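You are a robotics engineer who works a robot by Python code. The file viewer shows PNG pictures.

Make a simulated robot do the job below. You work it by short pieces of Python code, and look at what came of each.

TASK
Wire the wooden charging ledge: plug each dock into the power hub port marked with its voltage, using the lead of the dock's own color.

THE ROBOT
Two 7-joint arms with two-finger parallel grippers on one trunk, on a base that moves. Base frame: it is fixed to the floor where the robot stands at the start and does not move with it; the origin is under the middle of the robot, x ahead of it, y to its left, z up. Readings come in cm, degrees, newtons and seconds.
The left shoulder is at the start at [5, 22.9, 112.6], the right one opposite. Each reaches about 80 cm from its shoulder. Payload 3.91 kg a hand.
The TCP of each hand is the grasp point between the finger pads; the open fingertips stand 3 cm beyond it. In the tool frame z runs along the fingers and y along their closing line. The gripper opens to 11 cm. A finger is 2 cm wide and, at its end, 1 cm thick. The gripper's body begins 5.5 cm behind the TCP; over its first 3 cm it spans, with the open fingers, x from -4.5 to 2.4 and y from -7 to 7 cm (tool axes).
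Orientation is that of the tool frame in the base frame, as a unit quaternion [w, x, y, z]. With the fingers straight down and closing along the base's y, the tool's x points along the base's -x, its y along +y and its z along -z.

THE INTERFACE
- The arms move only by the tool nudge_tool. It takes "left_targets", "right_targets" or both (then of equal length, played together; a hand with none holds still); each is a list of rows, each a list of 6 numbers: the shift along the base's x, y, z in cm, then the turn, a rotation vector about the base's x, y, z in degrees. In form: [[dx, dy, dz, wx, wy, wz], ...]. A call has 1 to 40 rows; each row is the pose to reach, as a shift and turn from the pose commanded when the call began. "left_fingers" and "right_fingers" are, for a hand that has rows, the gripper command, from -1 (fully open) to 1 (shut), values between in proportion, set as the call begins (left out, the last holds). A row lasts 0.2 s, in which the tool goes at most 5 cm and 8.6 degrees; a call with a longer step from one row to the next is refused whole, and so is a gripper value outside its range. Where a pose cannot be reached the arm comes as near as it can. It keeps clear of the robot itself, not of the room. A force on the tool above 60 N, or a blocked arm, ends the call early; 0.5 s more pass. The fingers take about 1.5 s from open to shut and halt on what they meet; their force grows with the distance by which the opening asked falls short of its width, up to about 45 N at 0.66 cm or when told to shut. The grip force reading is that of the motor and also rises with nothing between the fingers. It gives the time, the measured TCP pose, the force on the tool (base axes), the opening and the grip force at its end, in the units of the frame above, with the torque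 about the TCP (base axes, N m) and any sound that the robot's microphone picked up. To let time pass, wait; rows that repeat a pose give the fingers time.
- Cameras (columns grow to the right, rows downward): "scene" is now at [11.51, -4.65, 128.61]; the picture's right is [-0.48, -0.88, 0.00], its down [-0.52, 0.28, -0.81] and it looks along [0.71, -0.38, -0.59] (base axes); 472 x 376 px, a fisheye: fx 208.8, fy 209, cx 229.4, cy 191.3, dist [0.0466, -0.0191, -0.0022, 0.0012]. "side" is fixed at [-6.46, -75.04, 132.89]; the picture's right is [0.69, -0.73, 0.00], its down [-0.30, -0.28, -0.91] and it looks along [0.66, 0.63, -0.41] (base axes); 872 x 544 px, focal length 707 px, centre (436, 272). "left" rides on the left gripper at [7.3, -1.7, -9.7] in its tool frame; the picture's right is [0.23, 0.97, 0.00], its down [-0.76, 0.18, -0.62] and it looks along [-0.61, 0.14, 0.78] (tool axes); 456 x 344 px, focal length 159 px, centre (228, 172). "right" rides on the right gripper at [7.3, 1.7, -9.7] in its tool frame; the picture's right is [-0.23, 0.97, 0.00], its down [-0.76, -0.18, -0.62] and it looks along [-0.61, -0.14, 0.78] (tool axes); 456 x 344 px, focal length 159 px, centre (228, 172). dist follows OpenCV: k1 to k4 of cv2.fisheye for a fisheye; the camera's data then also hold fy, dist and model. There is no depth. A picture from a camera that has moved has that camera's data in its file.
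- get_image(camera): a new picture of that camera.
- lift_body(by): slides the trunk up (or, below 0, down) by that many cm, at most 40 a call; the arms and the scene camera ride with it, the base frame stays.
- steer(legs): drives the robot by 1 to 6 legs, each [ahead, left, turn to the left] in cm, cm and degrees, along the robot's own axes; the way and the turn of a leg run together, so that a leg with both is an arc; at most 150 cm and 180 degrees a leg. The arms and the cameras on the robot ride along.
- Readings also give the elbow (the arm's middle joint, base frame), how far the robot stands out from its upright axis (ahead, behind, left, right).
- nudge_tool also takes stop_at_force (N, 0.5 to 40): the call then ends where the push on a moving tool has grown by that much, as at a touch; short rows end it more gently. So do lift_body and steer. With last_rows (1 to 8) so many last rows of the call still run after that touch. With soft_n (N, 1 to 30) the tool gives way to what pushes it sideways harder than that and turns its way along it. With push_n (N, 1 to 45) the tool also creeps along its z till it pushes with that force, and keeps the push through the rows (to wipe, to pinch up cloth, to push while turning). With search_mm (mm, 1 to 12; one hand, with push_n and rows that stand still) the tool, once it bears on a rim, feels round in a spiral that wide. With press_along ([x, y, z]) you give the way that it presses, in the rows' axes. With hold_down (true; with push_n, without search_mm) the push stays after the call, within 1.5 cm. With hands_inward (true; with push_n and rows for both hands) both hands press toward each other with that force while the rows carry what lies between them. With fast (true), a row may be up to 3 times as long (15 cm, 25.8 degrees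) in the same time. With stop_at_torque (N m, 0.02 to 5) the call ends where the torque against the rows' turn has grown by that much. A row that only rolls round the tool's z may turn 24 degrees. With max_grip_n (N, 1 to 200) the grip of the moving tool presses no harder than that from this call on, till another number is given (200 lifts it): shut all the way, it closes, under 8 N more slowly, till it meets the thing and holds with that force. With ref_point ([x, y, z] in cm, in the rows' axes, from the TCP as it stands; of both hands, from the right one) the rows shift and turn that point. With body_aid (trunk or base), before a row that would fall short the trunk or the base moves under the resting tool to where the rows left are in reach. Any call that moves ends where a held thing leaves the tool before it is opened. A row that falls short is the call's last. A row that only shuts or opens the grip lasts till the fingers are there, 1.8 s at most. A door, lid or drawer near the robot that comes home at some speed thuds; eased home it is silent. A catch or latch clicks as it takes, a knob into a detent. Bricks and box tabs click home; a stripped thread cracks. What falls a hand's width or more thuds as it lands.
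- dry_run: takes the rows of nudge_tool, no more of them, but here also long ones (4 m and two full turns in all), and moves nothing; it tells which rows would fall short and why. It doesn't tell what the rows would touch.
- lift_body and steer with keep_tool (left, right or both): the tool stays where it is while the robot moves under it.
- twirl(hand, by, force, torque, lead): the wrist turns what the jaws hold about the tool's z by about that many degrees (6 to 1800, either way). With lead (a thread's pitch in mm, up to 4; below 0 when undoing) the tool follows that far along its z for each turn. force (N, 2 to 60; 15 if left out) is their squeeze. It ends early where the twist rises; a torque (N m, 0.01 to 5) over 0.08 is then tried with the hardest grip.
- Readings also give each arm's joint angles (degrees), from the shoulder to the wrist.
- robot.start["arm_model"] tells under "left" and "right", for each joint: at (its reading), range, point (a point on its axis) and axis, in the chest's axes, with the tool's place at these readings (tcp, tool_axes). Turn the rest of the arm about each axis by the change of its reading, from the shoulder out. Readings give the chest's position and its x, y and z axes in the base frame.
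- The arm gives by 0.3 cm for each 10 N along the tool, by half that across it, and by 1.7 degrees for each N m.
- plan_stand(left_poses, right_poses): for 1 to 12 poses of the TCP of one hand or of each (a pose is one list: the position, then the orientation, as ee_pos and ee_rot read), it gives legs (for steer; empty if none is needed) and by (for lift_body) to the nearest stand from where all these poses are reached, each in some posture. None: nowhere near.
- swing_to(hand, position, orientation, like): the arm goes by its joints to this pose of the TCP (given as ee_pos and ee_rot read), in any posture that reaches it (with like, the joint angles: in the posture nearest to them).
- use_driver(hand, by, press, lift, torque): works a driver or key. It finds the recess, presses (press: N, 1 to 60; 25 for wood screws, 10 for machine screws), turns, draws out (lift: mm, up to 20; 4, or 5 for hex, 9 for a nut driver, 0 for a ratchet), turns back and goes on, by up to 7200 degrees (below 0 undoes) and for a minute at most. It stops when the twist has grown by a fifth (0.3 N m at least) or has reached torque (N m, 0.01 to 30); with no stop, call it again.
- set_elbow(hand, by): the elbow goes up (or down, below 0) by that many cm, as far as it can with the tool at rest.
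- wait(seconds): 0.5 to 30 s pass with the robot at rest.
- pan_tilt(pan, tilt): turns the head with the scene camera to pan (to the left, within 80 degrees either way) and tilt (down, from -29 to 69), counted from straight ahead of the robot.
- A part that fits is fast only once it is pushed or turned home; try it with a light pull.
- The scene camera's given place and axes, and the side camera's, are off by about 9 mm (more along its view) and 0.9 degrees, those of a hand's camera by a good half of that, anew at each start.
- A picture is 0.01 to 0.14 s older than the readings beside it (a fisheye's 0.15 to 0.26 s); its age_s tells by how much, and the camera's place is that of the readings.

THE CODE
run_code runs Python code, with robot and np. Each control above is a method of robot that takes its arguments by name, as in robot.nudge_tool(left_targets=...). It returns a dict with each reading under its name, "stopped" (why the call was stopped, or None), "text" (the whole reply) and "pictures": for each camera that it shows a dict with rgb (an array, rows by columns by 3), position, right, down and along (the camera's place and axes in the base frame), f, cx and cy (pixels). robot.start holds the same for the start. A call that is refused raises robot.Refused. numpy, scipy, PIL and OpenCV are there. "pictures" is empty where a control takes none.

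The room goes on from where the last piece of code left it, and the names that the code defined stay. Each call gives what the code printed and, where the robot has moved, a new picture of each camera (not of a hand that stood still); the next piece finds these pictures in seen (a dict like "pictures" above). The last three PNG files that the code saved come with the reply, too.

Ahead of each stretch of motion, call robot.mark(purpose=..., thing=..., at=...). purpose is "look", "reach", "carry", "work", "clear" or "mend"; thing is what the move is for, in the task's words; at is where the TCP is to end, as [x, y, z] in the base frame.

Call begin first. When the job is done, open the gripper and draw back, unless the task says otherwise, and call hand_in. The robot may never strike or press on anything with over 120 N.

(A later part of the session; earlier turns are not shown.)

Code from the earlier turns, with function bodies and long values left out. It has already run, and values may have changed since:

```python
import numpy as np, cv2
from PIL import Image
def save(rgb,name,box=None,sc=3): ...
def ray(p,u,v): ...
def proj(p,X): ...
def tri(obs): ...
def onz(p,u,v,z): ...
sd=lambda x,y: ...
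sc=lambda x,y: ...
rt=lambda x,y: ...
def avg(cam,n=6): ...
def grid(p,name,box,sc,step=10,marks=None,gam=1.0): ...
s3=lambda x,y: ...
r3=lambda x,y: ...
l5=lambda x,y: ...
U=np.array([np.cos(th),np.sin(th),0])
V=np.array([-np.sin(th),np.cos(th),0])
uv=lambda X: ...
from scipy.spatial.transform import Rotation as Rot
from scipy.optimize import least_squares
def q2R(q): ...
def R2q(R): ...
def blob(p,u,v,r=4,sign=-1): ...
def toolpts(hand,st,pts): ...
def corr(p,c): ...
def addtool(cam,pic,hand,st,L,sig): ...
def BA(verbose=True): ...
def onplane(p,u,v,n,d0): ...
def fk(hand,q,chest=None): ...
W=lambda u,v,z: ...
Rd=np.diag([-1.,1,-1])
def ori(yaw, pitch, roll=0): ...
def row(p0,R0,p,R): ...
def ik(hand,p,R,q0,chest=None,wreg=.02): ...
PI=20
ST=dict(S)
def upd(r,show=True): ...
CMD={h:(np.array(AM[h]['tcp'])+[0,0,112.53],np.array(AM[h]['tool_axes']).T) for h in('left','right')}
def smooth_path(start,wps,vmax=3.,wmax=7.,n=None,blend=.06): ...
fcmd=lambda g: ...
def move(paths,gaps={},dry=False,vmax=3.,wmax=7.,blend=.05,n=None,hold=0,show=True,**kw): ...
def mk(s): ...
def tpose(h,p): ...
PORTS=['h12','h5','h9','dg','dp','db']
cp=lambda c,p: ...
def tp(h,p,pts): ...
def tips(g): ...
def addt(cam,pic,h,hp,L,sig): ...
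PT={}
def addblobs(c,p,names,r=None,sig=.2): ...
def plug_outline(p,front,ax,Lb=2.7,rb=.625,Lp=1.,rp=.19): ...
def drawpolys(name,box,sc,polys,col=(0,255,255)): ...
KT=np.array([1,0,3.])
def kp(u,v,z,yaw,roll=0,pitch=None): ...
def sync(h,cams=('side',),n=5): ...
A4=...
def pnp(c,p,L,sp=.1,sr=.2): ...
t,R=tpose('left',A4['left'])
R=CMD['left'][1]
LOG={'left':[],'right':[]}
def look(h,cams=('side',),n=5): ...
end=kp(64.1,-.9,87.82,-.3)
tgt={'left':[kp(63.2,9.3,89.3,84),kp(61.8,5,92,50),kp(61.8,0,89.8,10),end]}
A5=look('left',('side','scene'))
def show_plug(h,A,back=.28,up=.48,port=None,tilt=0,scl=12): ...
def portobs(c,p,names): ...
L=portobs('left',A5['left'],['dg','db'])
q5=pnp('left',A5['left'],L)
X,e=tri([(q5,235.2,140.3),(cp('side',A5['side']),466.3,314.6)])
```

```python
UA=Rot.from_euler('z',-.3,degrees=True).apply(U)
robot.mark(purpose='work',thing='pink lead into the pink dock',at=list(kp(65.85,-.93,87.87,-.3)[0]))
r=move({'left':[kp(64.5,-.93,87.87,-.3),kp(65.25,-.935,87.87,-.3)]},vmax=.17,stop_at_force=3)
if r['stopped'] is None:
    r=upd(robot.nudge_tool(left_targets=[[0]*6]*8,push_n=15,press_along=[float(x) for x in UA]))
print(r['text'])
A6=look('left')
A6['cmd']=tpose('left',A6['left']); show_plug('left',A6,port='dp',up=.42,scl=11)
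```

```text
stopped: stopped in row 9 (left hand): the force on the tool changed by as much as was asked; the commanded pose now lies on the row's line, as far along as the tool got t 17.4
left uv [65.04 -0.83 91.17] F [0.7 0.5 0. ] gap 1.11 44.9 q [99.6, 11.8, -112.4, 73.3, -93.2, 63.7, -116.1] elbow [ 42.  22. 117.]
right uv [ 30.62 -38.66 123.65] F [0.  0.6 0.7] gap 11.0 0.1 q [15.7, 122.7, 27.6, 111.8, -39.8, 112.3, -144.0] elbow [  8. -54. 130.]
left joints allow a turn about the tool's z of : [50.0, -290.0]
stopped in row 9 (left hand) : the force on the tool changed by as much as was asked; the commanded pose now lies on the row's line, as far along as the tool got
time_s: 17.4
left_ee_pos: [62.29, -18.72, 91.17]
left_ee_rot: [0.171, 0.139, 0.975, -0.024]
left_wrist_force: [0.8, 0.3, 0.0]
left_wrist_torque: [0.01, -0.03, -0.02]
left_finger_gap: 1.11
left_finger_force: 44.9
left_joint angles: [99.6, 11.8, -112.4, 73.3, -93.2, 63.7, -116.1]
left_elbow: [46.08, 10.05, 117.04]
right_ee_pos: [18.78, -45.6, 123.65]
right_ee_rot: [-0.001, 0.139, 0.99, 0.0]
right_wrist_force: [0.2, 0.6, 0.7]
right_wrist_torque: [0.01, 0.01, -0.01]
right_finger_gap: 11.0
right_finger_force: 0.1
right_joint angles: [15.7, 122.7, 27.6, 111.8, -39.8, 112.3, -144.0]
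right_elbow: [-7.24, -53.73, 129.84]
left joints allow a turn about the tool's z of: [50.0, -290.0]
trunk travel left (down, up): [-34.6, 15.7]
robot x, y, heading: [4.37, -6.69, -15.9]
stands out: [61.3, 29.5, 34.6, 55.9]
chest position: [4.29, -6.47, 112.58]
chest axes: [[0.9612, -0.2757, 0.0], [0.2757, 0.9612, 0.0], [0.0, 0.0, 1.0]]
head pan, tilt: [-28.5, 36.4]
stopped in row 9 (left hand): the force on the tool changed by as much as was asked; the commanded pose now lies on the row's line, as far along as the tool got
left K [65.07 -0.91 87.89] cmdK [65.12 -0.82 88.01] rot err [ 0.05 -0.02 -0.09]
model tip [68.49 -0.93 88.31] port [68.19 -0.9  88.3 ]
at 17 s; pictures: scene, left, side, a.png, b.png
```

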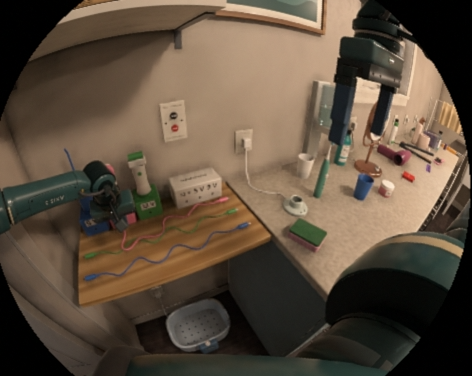

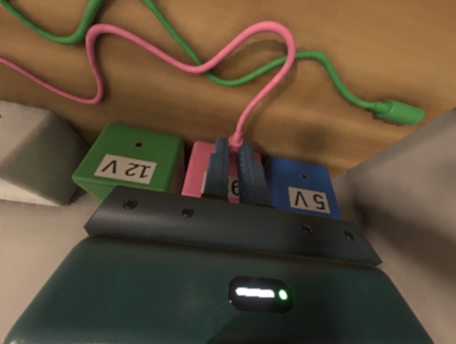

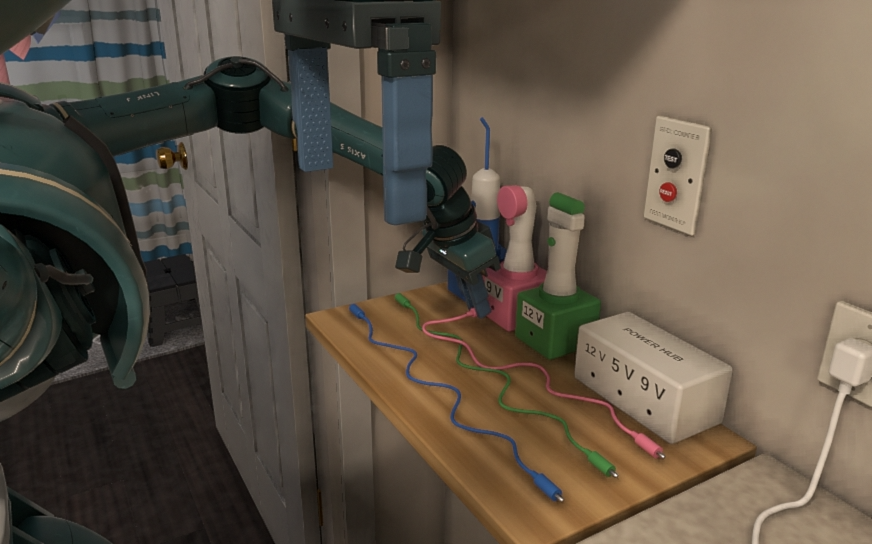

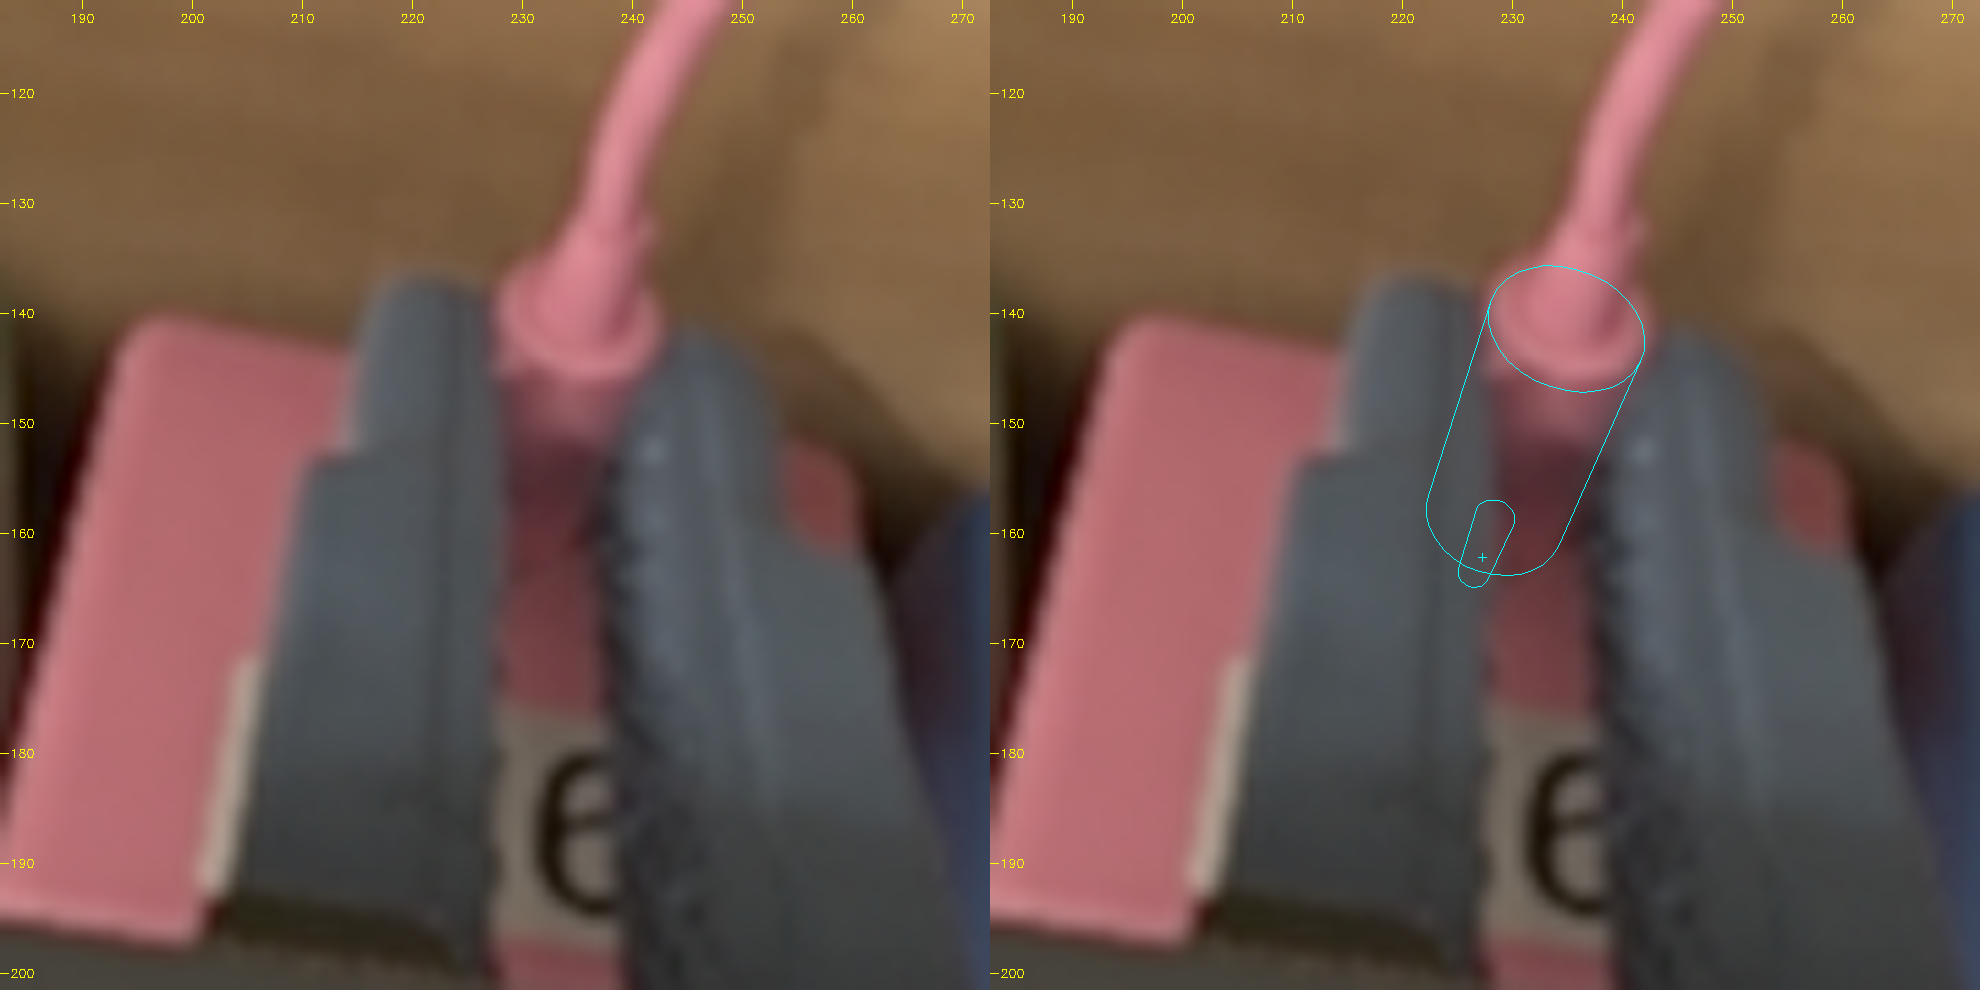

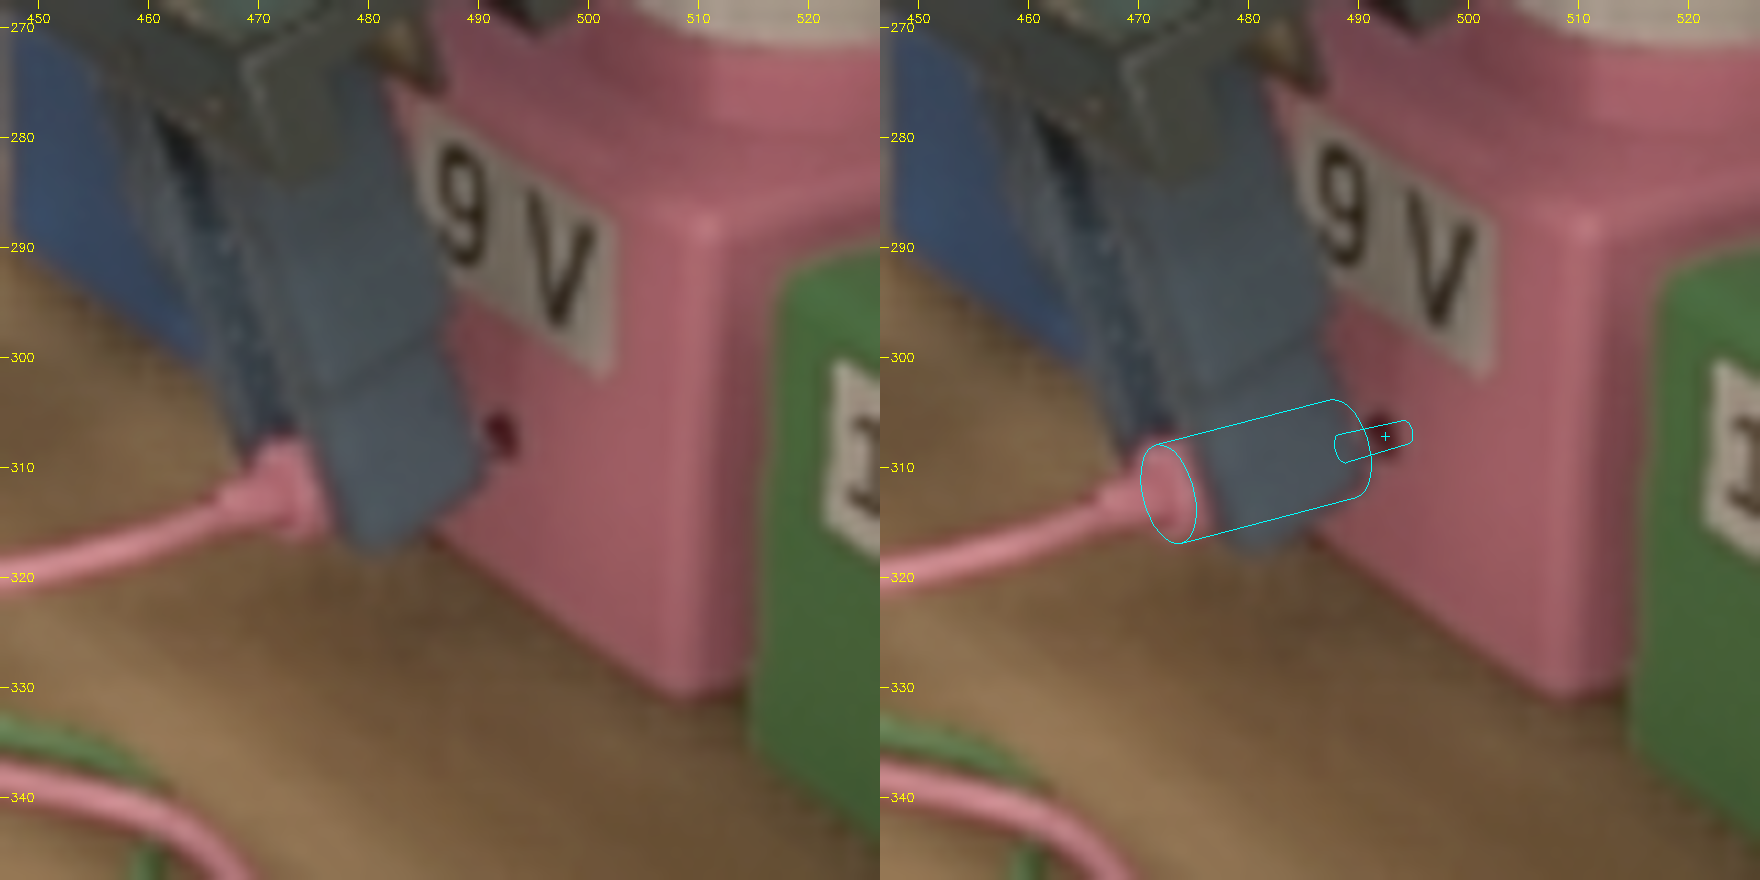

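```python
r=upd(robot.nudge_tool(left_targets=[[0]*6]*4,push_n=15,search_mm=2.5,press_along=[float(x) for x in UA]))
print(r['text'][:200])
A6=look('left')
A6['cmd']=tpose('left',A6['left']); show_plug('left',A6,port='dp',up=.42,back=.35,scl=11)
```

```text
stopped: stopped in row 4 (left hand): it sank and bears again, or is held from two sides; the commanded pose is now the measured one t 20.8
left uv [65.89 -0.88 91.18] F [-1.8  2.2  1.2] gap 1.11 45.1 q [98.0, 9.9, -110.5, 66.5, -88.7, 66.6, -123.1] elbow [ 42.  21. 116.]
right uv [ 30.58 -38.64 123.67] F [0.1 0.1 0.2] gap 11.0 0.2 q [15.7, 122.7, 27.6, 111.8, -39.8, 112.3, -144.0] elbow [  8. -54. 130.]
left_mean force : [-6.98, 1.89, 1.79]
right_mean force : [-0.12, 0.11, -0.17]
left joints allow a turn about the tool's z of : [40.0, -300.0]
the left tool went since the first touch : [0.73, -0.19, 0.1]
heard : snap
stopped in row 4 (left hand) : it sank and bears again, or is held from two sides; the commanded pose is now the measured one
time_s: 20.8
left_ee_pos: [63.09, -19.01, 91.18]
left_ee_rot: [0.14, 0.145, 0.979, -0.021]
left_wrist_force: [-1.1, 2.6, 1.2]
left_mean force: [-6.98, 1.89, 1.79]
left_wrist_torque: [0.05, 0.02, 0.05]
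left K [65.78 -0.9  88.12] cmdK [65.12 -0.82 88.01] rot err [ 1.04  3.52 -0.55]
model tip [69.15 -0.94 88.31] port [68.19 -0.9  88.3 ]
at 21 s; pictures: scene, left, side, a.png, b.png
```

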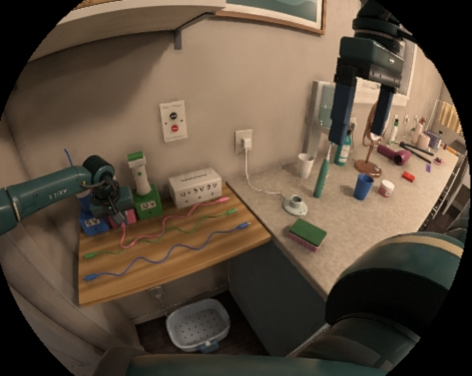

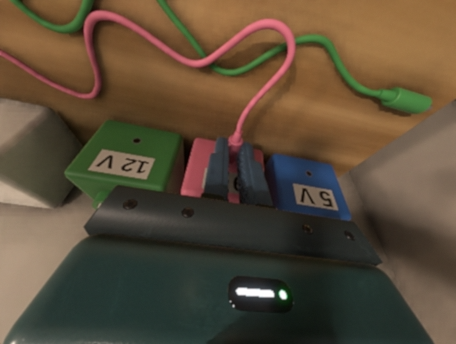

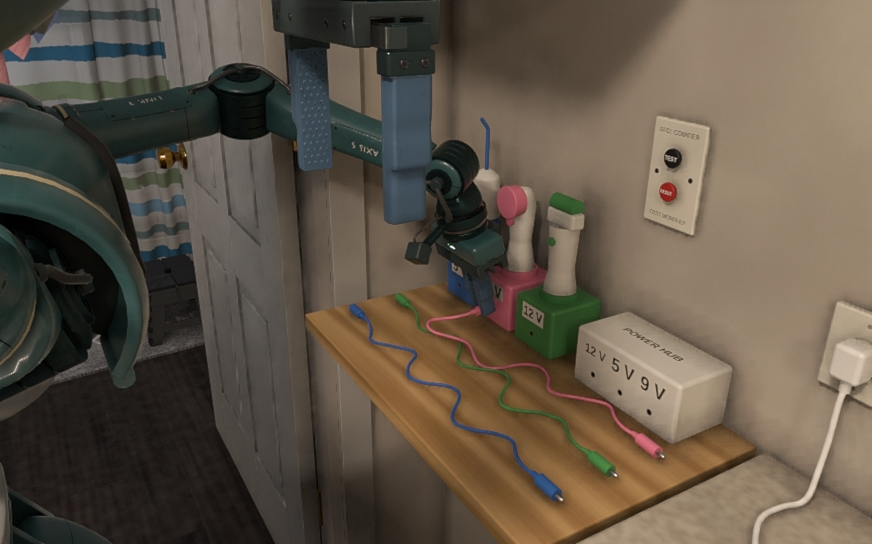

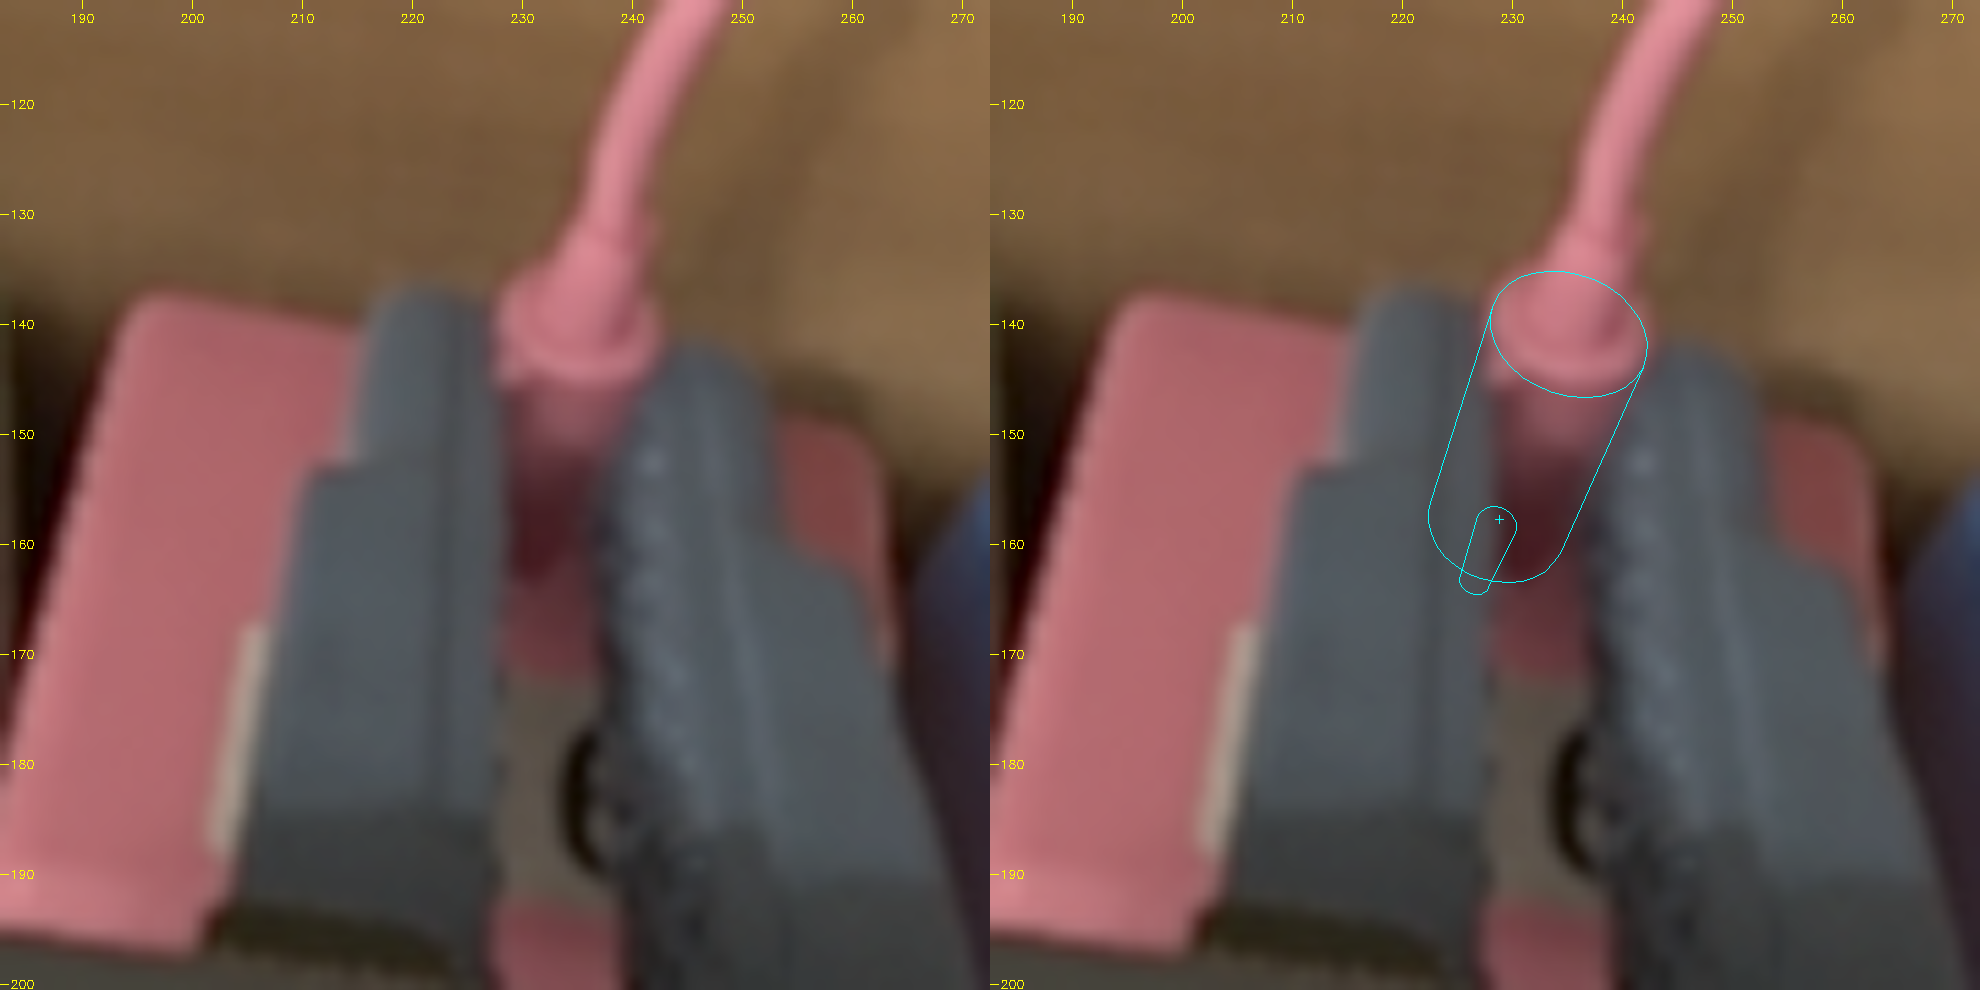

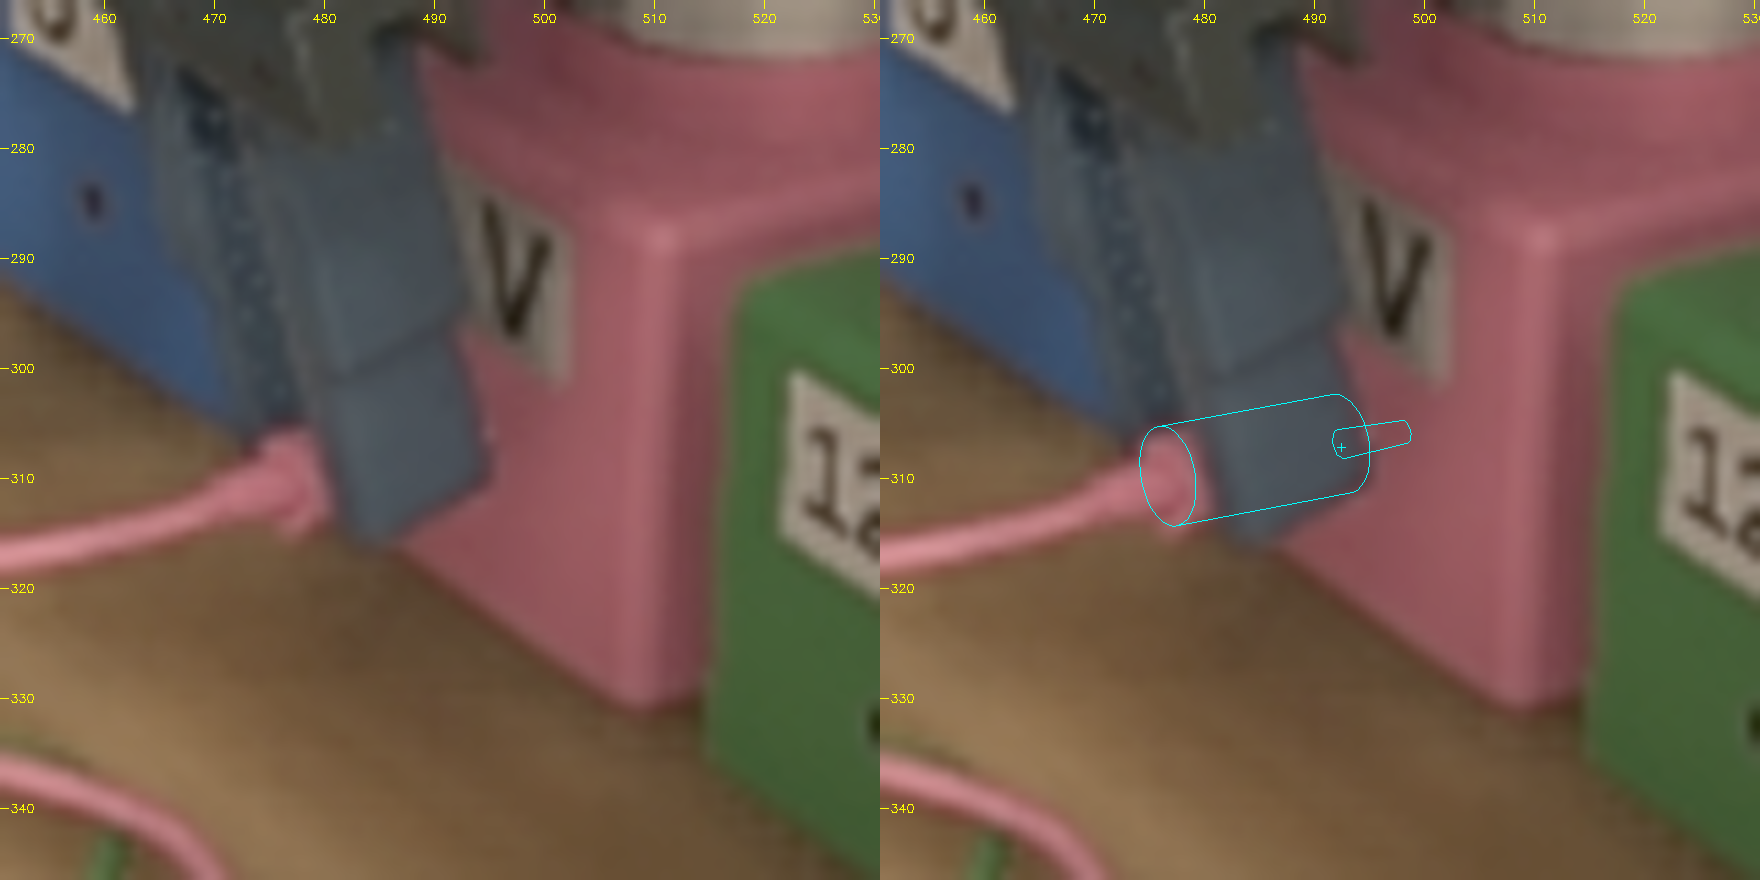

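```python
def resync(h,A):
    t,R=tpose(h,A[h]); CMD[h]=((t+np.array(ST[h+'_ee_pos']))/2,Rot.from_matrix([R,q2R(ST[h+'_ee_rot'])]).mean().as_matrix())
resync('left',A6)
def pull(h,d=.11):
    t,R=CMD[h]; r=move({h:[(t-UA*d,R)]},n=1,hold=3,show=False)
    print('pull: mean F',uv(np.array(r[h+'_mean force'])).round(1),'end F',uv(np.array(r[h+'_wrist_force'])).round(1),'pos',uv(np.array(r[h+'_ee_pos'])).round(2),'heard',r.get('heard'),r['stopped']); return r
robot.mark(purpose='work',thing='pink plug in the pink dock, light test pull',at=list(CMD['left'][0]-UA*.11))
r=pull('left')
```

```text
pull: mean F [-0.3  0.6  1.8] end F [0.3 0.1 2. ] pos [65.87 -0.88 91.17] heard None None
at 22 s; pictures: scene, side
```

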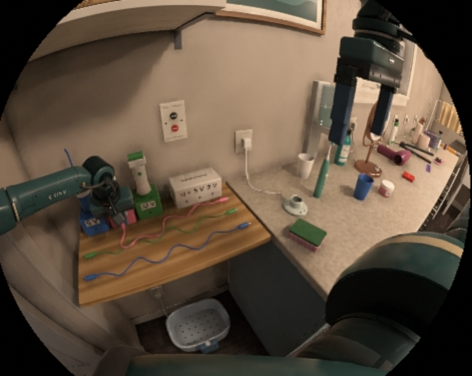

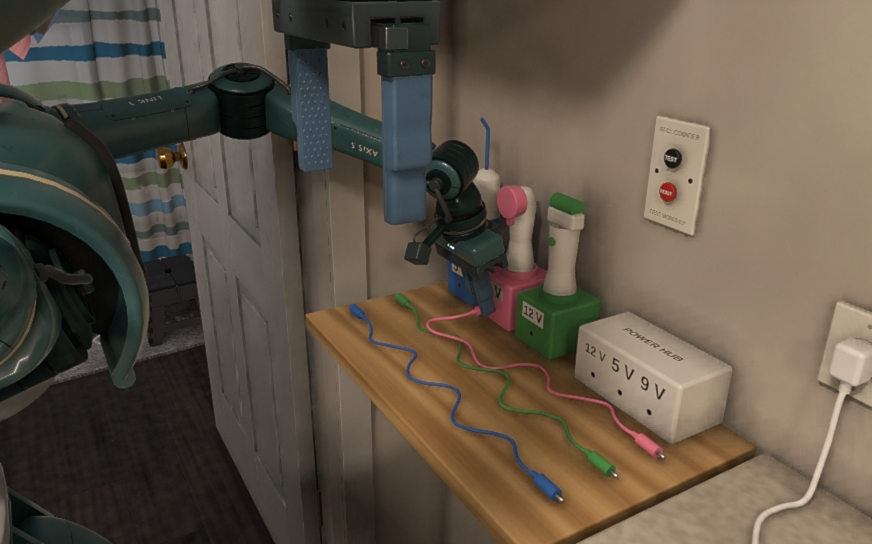

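```python
r=pull('left',.13)
```

```text
pull: mean F [ 3.4 -0.   0.6] end F [3.3 0.4 0. ] pos [65.87 -0.88 91.16] heard None None
at 23 s; pictures: scene, side
```

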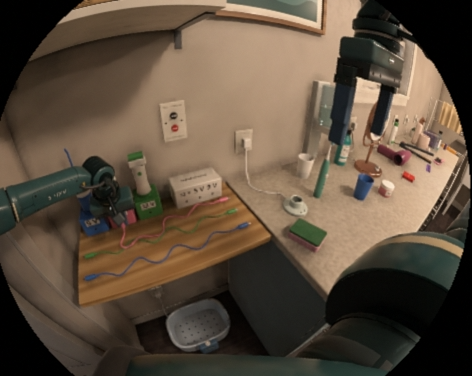

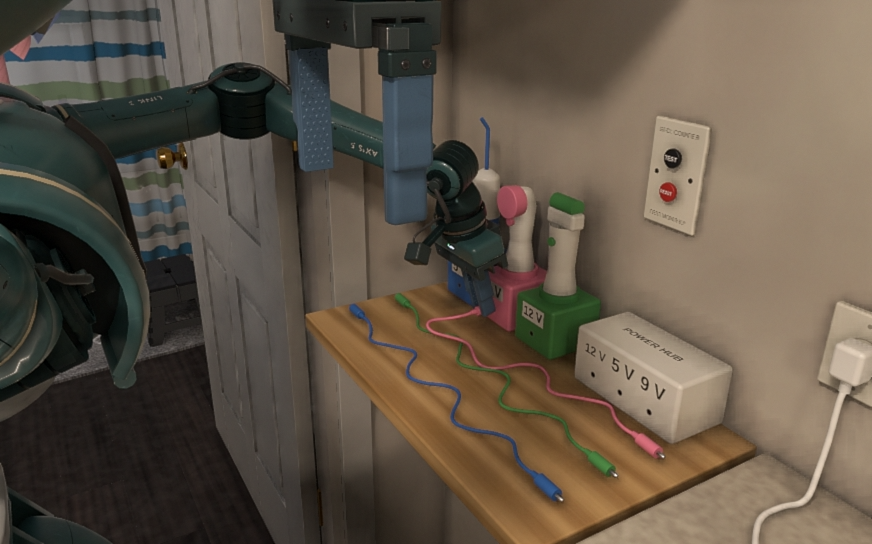

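```python
def release(h,gap=3.0):
    t,R=CMD[h]; return move({h:[(t+UA*.1,R)]},{h:gap},n=1,hold=1,show=False)
def kofs(h,du,dv,dz):
    t,R=CMD[h]; return (t+W(du,dv,dz),R)
hov=kp(59.85,9.85,90.5,90)
robot.mark(purpose='clear',thing='pink plug in the pink dock',at=list(hov[0]))
r=release('left'); print(r['left_finger_gap'],r.get('heard'),r['stopped'])
tgt={'left':[kofs('left',-1.5,0,3.8),kp(61.5,3.5,92.5,40),hov]}
move(tgt,dry=True)
r=move(tgt,vmax=2.5)
A7=look('left',('side','scene','right'))
grid(A7['side'],'b.png',(380,250,560,390),8,10,gam=.7)
ch=np.array(ST['chest position']); Rb=np.array(ST['chest axes']).T
hovR=kp(60.5,-32.3,92,-90,4)
qL=np.array([105,25,-115,80,-85,85,-35.])
q,e=ik('right',Rb.T@(hovR[0]-ch),Rb.T@hovR[1],qL,chest=[0,0,0]); print(q.round(1),e)
qR=q; q0=np.array(ST['right_joint angles'])
for s_ in np.linspace(0,1,9):
    a,b,pts=fk('right',q0+(q-q0)*s_,[0,0,0]); print(round(s_,2),'tcp',uv(Rb@a+ch).round(0),'z',uv(Rb@b[:,2]).round(2),'elbow',uv(Rb@pts[3]+ch).round(0),'wrist',uv(Rb@pts[5]+ch).round(0))
CMD['right']=tpose('right',A7['right'])
move({'right':[kp(42,-36,106,-35,0,8),hovR]},dry=True)
```

```text
3.03 None None
17 every row is in reach
stopped: None t 27.1
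left uv [59.89  9.75 93.86] F [-0.3 -0.4  0.1] gap 3.03 0.1 q [105.1, 16.0, -117.1, 74.0, -81.1, 88.8, -36.7] elbow [ 40.  25. 120.]
right uv [ 30.61 -38.65 123.65] F [ 0.2  0.4 -0.1] gap 11.0 0.1 q [15.7, 122.6, 27.6, 111.9, -39.8, 112.2, -143.9] elbow [  8. -53. 130.]
left joints allow a turn about the tool's z of : [130.0, -210.0]
left K [59.84  9.87 90.57] cmdK [59.85  9.85 90.5 ] rot err [-0.1   0.14 -0.01]
[ 108.7   34.5 -118.7   83.4  -89.4   86.   -43.7] 0.00014863089345296677
0.0 tcp [ 31. -38. 124.] z [-0.  0. -1.] elbow [  8. -54. 130.] wrist [ 31. -38. 143.]
0.12 tcp [ 33. -44. 120.] z [ 0.06  0.21 -0.98] elbow [  7. -57. 124.] wrist [ 32. -48. 139.]
0.25 tcp [ 37. -47. 115.] z [ 0.07  0.37 -0.93] elbow [  9. -58. 118.] wrist [ 35. -54. 132.]
0.38 tcp [ 41. -46. 108.] z [ 0.04  0.46 -0.88] elbow [ 13. -59. 113.] wrist [ 40. -55. 125.]
0.5 tcp [ 46. -43. 103.] z [-0.03  0.48 -0.87] elbow [ 18. -58. 110.] wrist [ 46. -52. 119.]
0.62 tcp [ 50. -38.  98.] z [-0.1   0.41 -0.91] elbow [ 24. -56. 110.] wrist [ 52. -45. 116.]
0.75 tcp [ 53. -33.  95.] z [-0.13  0.24 -0.96] elbow [ 30. -53. 111.] wrist [ 56. -38. 114.]
0.88 tcp [ 56. -31.  94.] z [-0.08 -0.03 -1.  ] elbow [ 34. -49. 115.] wrist [ 58. -31. 113.]
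1.0 tcp [ 60. -32.  95.] z [ 0.07 -0.34 -0.94] elbow [ 36. -44. 120.] wrist [ 59. -26. 113.]
17 right hand would fall short: row 17 (row 17: joint 1, 2 at its end (1 is at the shoulder); short by 0.5 cm and 1.0 degrees; another posture of the arm reaches the last pose; with body_aid the robot looks for a place from which the rows are in reach)
at 27 s; pictures: scene, left, side, b.png
```

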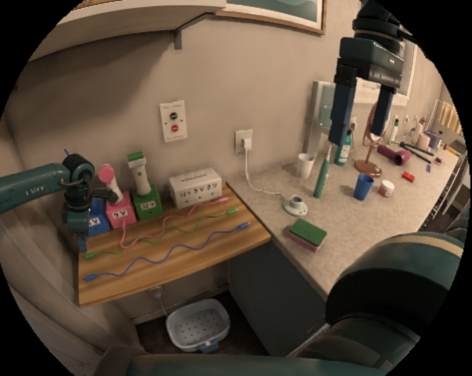

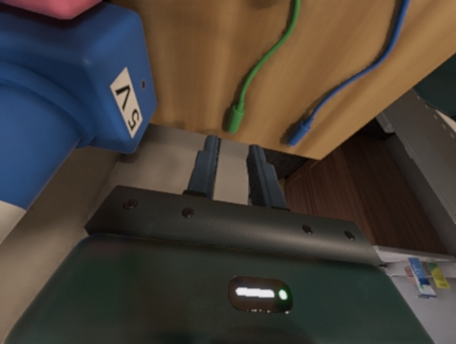

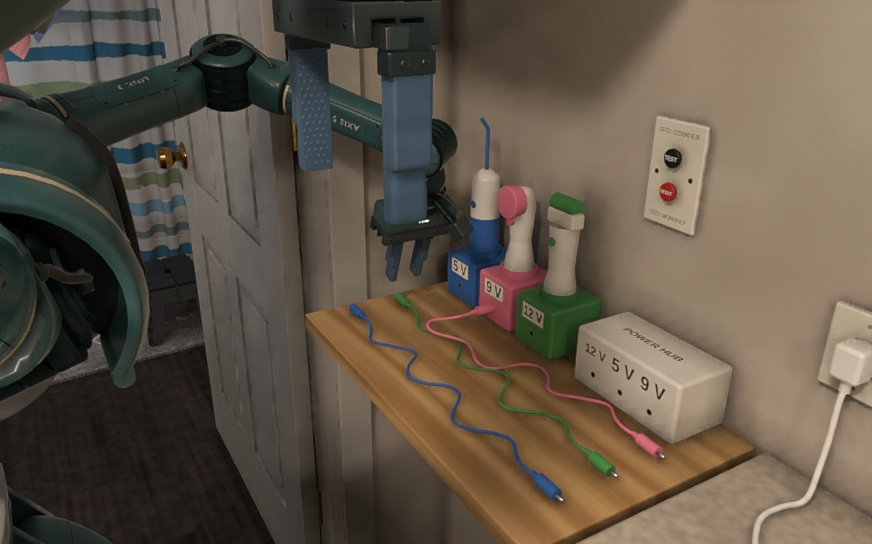

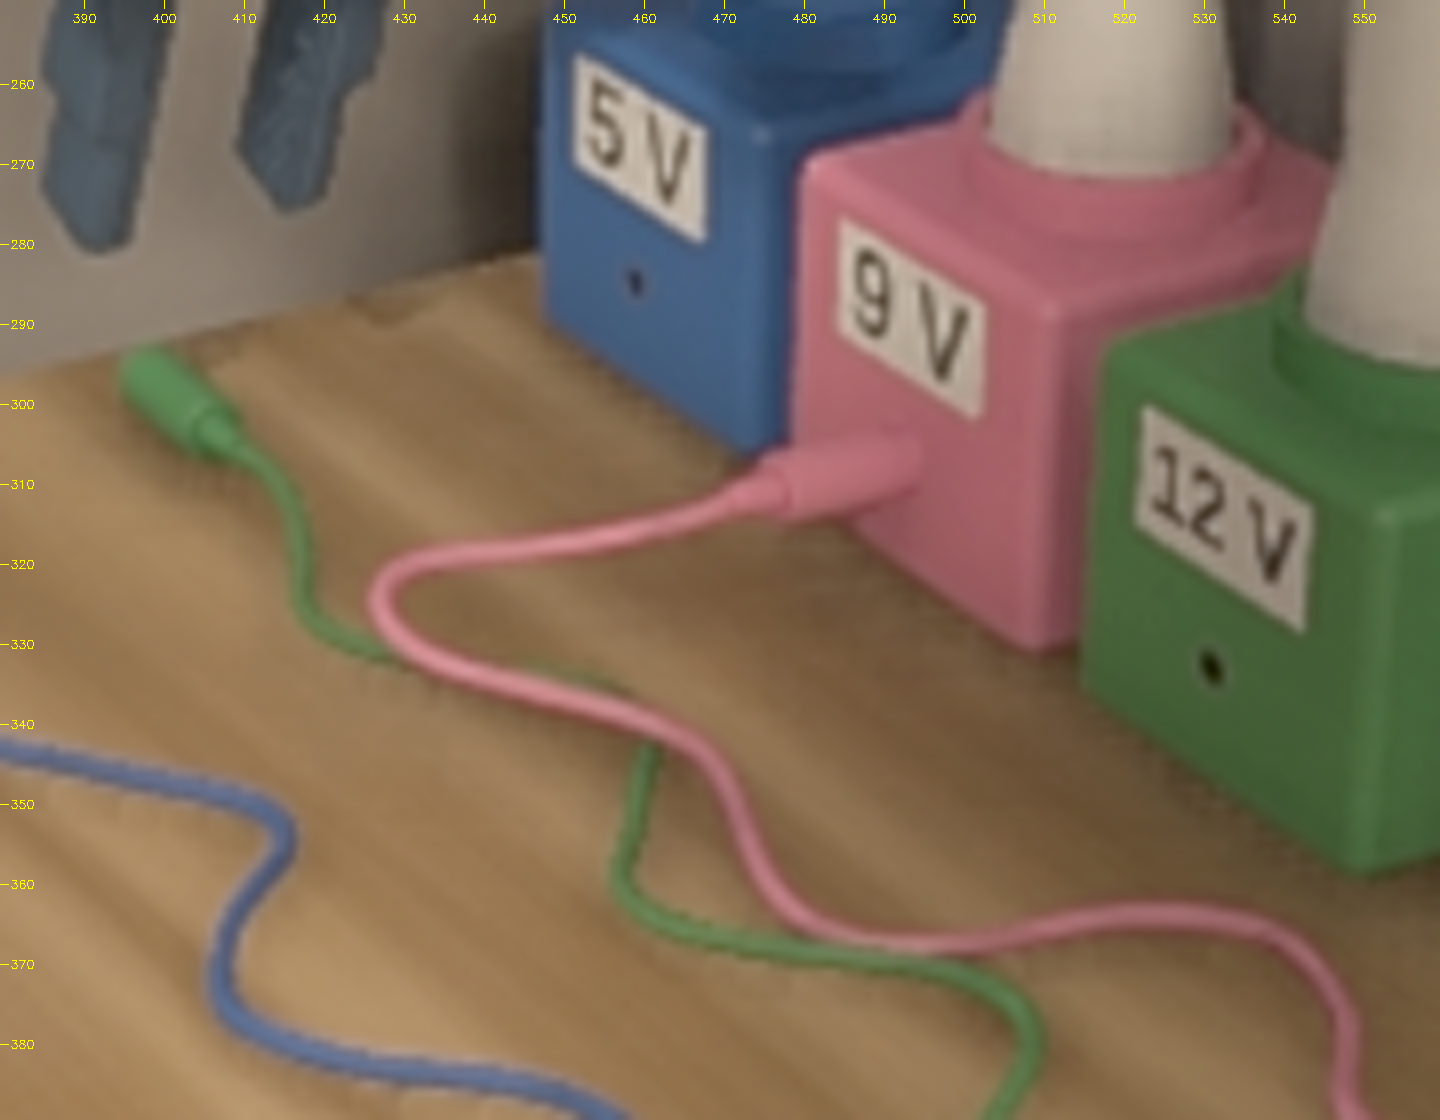

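```python
pre=kp(55,-32,95.5,-75,0,18)
q,e=ik('right',Rb.T@(pre[0]-ch),Rb.T@pre[1],qR+[4,-3,3,0,0,0,0],chest=[0,0,0]); print(q.round(1),e)
robot.mark(purpose='reach',thing='pink lead, right plug',at=list(kp(64,-32.6,86.1,-90)[0]))
r=upd(robot.swing_to(hand='right',position=[float(x) for x in pre[0]],orientation=[float(x) for x in R2q(pre[1])],like=[float(x) for x in q]))
CMD['right']=pre
A8=look('right',('side',))
grid(A8['right'],'a.png',(150,0,456,220),5,10,gam=.8,marks=[proj(cp('right',A8['right']),X) for X in [PT[k] for k in PORTS]+tp('right',A8['right'],tips(11))])
grid(A8['side'],'b.png',(420,260,700,520),5,10,gam=.8,marks=[proj(cp('side',A8['side']),X) for X in tp('right',A8['right'],tips(11))])
```

```text
[ 115.5   42.7 -117.3   98.6  -87.6   88.9  -53.7] 0.0002469329684161926
stopped: None t 31.7
left uv [59.9   9.76 93.85] F [-0.3  0.6 -0.3] gap 3.03 0.0 q [105.5, 15.9, -117.5, 74.1, -80.7, 88.6, -36.9] elbow [ 40.  25. 120.]
right uv [ 55.12 -32.    98.77] F [-0.5 -0.2 -0.1] gap 11.0 0.0 q [113.9, 43.4, -114.8, 98.7, -88.7, 90.6, -53.5] elbow [ 33. -48. 121.]
right K [ 54.84 -31.92  95.43] cmdK [ 55.  -32.   95.5] rot err [-0.11 -0.19 -0.21]
at 32 s; pictures: scene, right, side, a.png, b.png
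```

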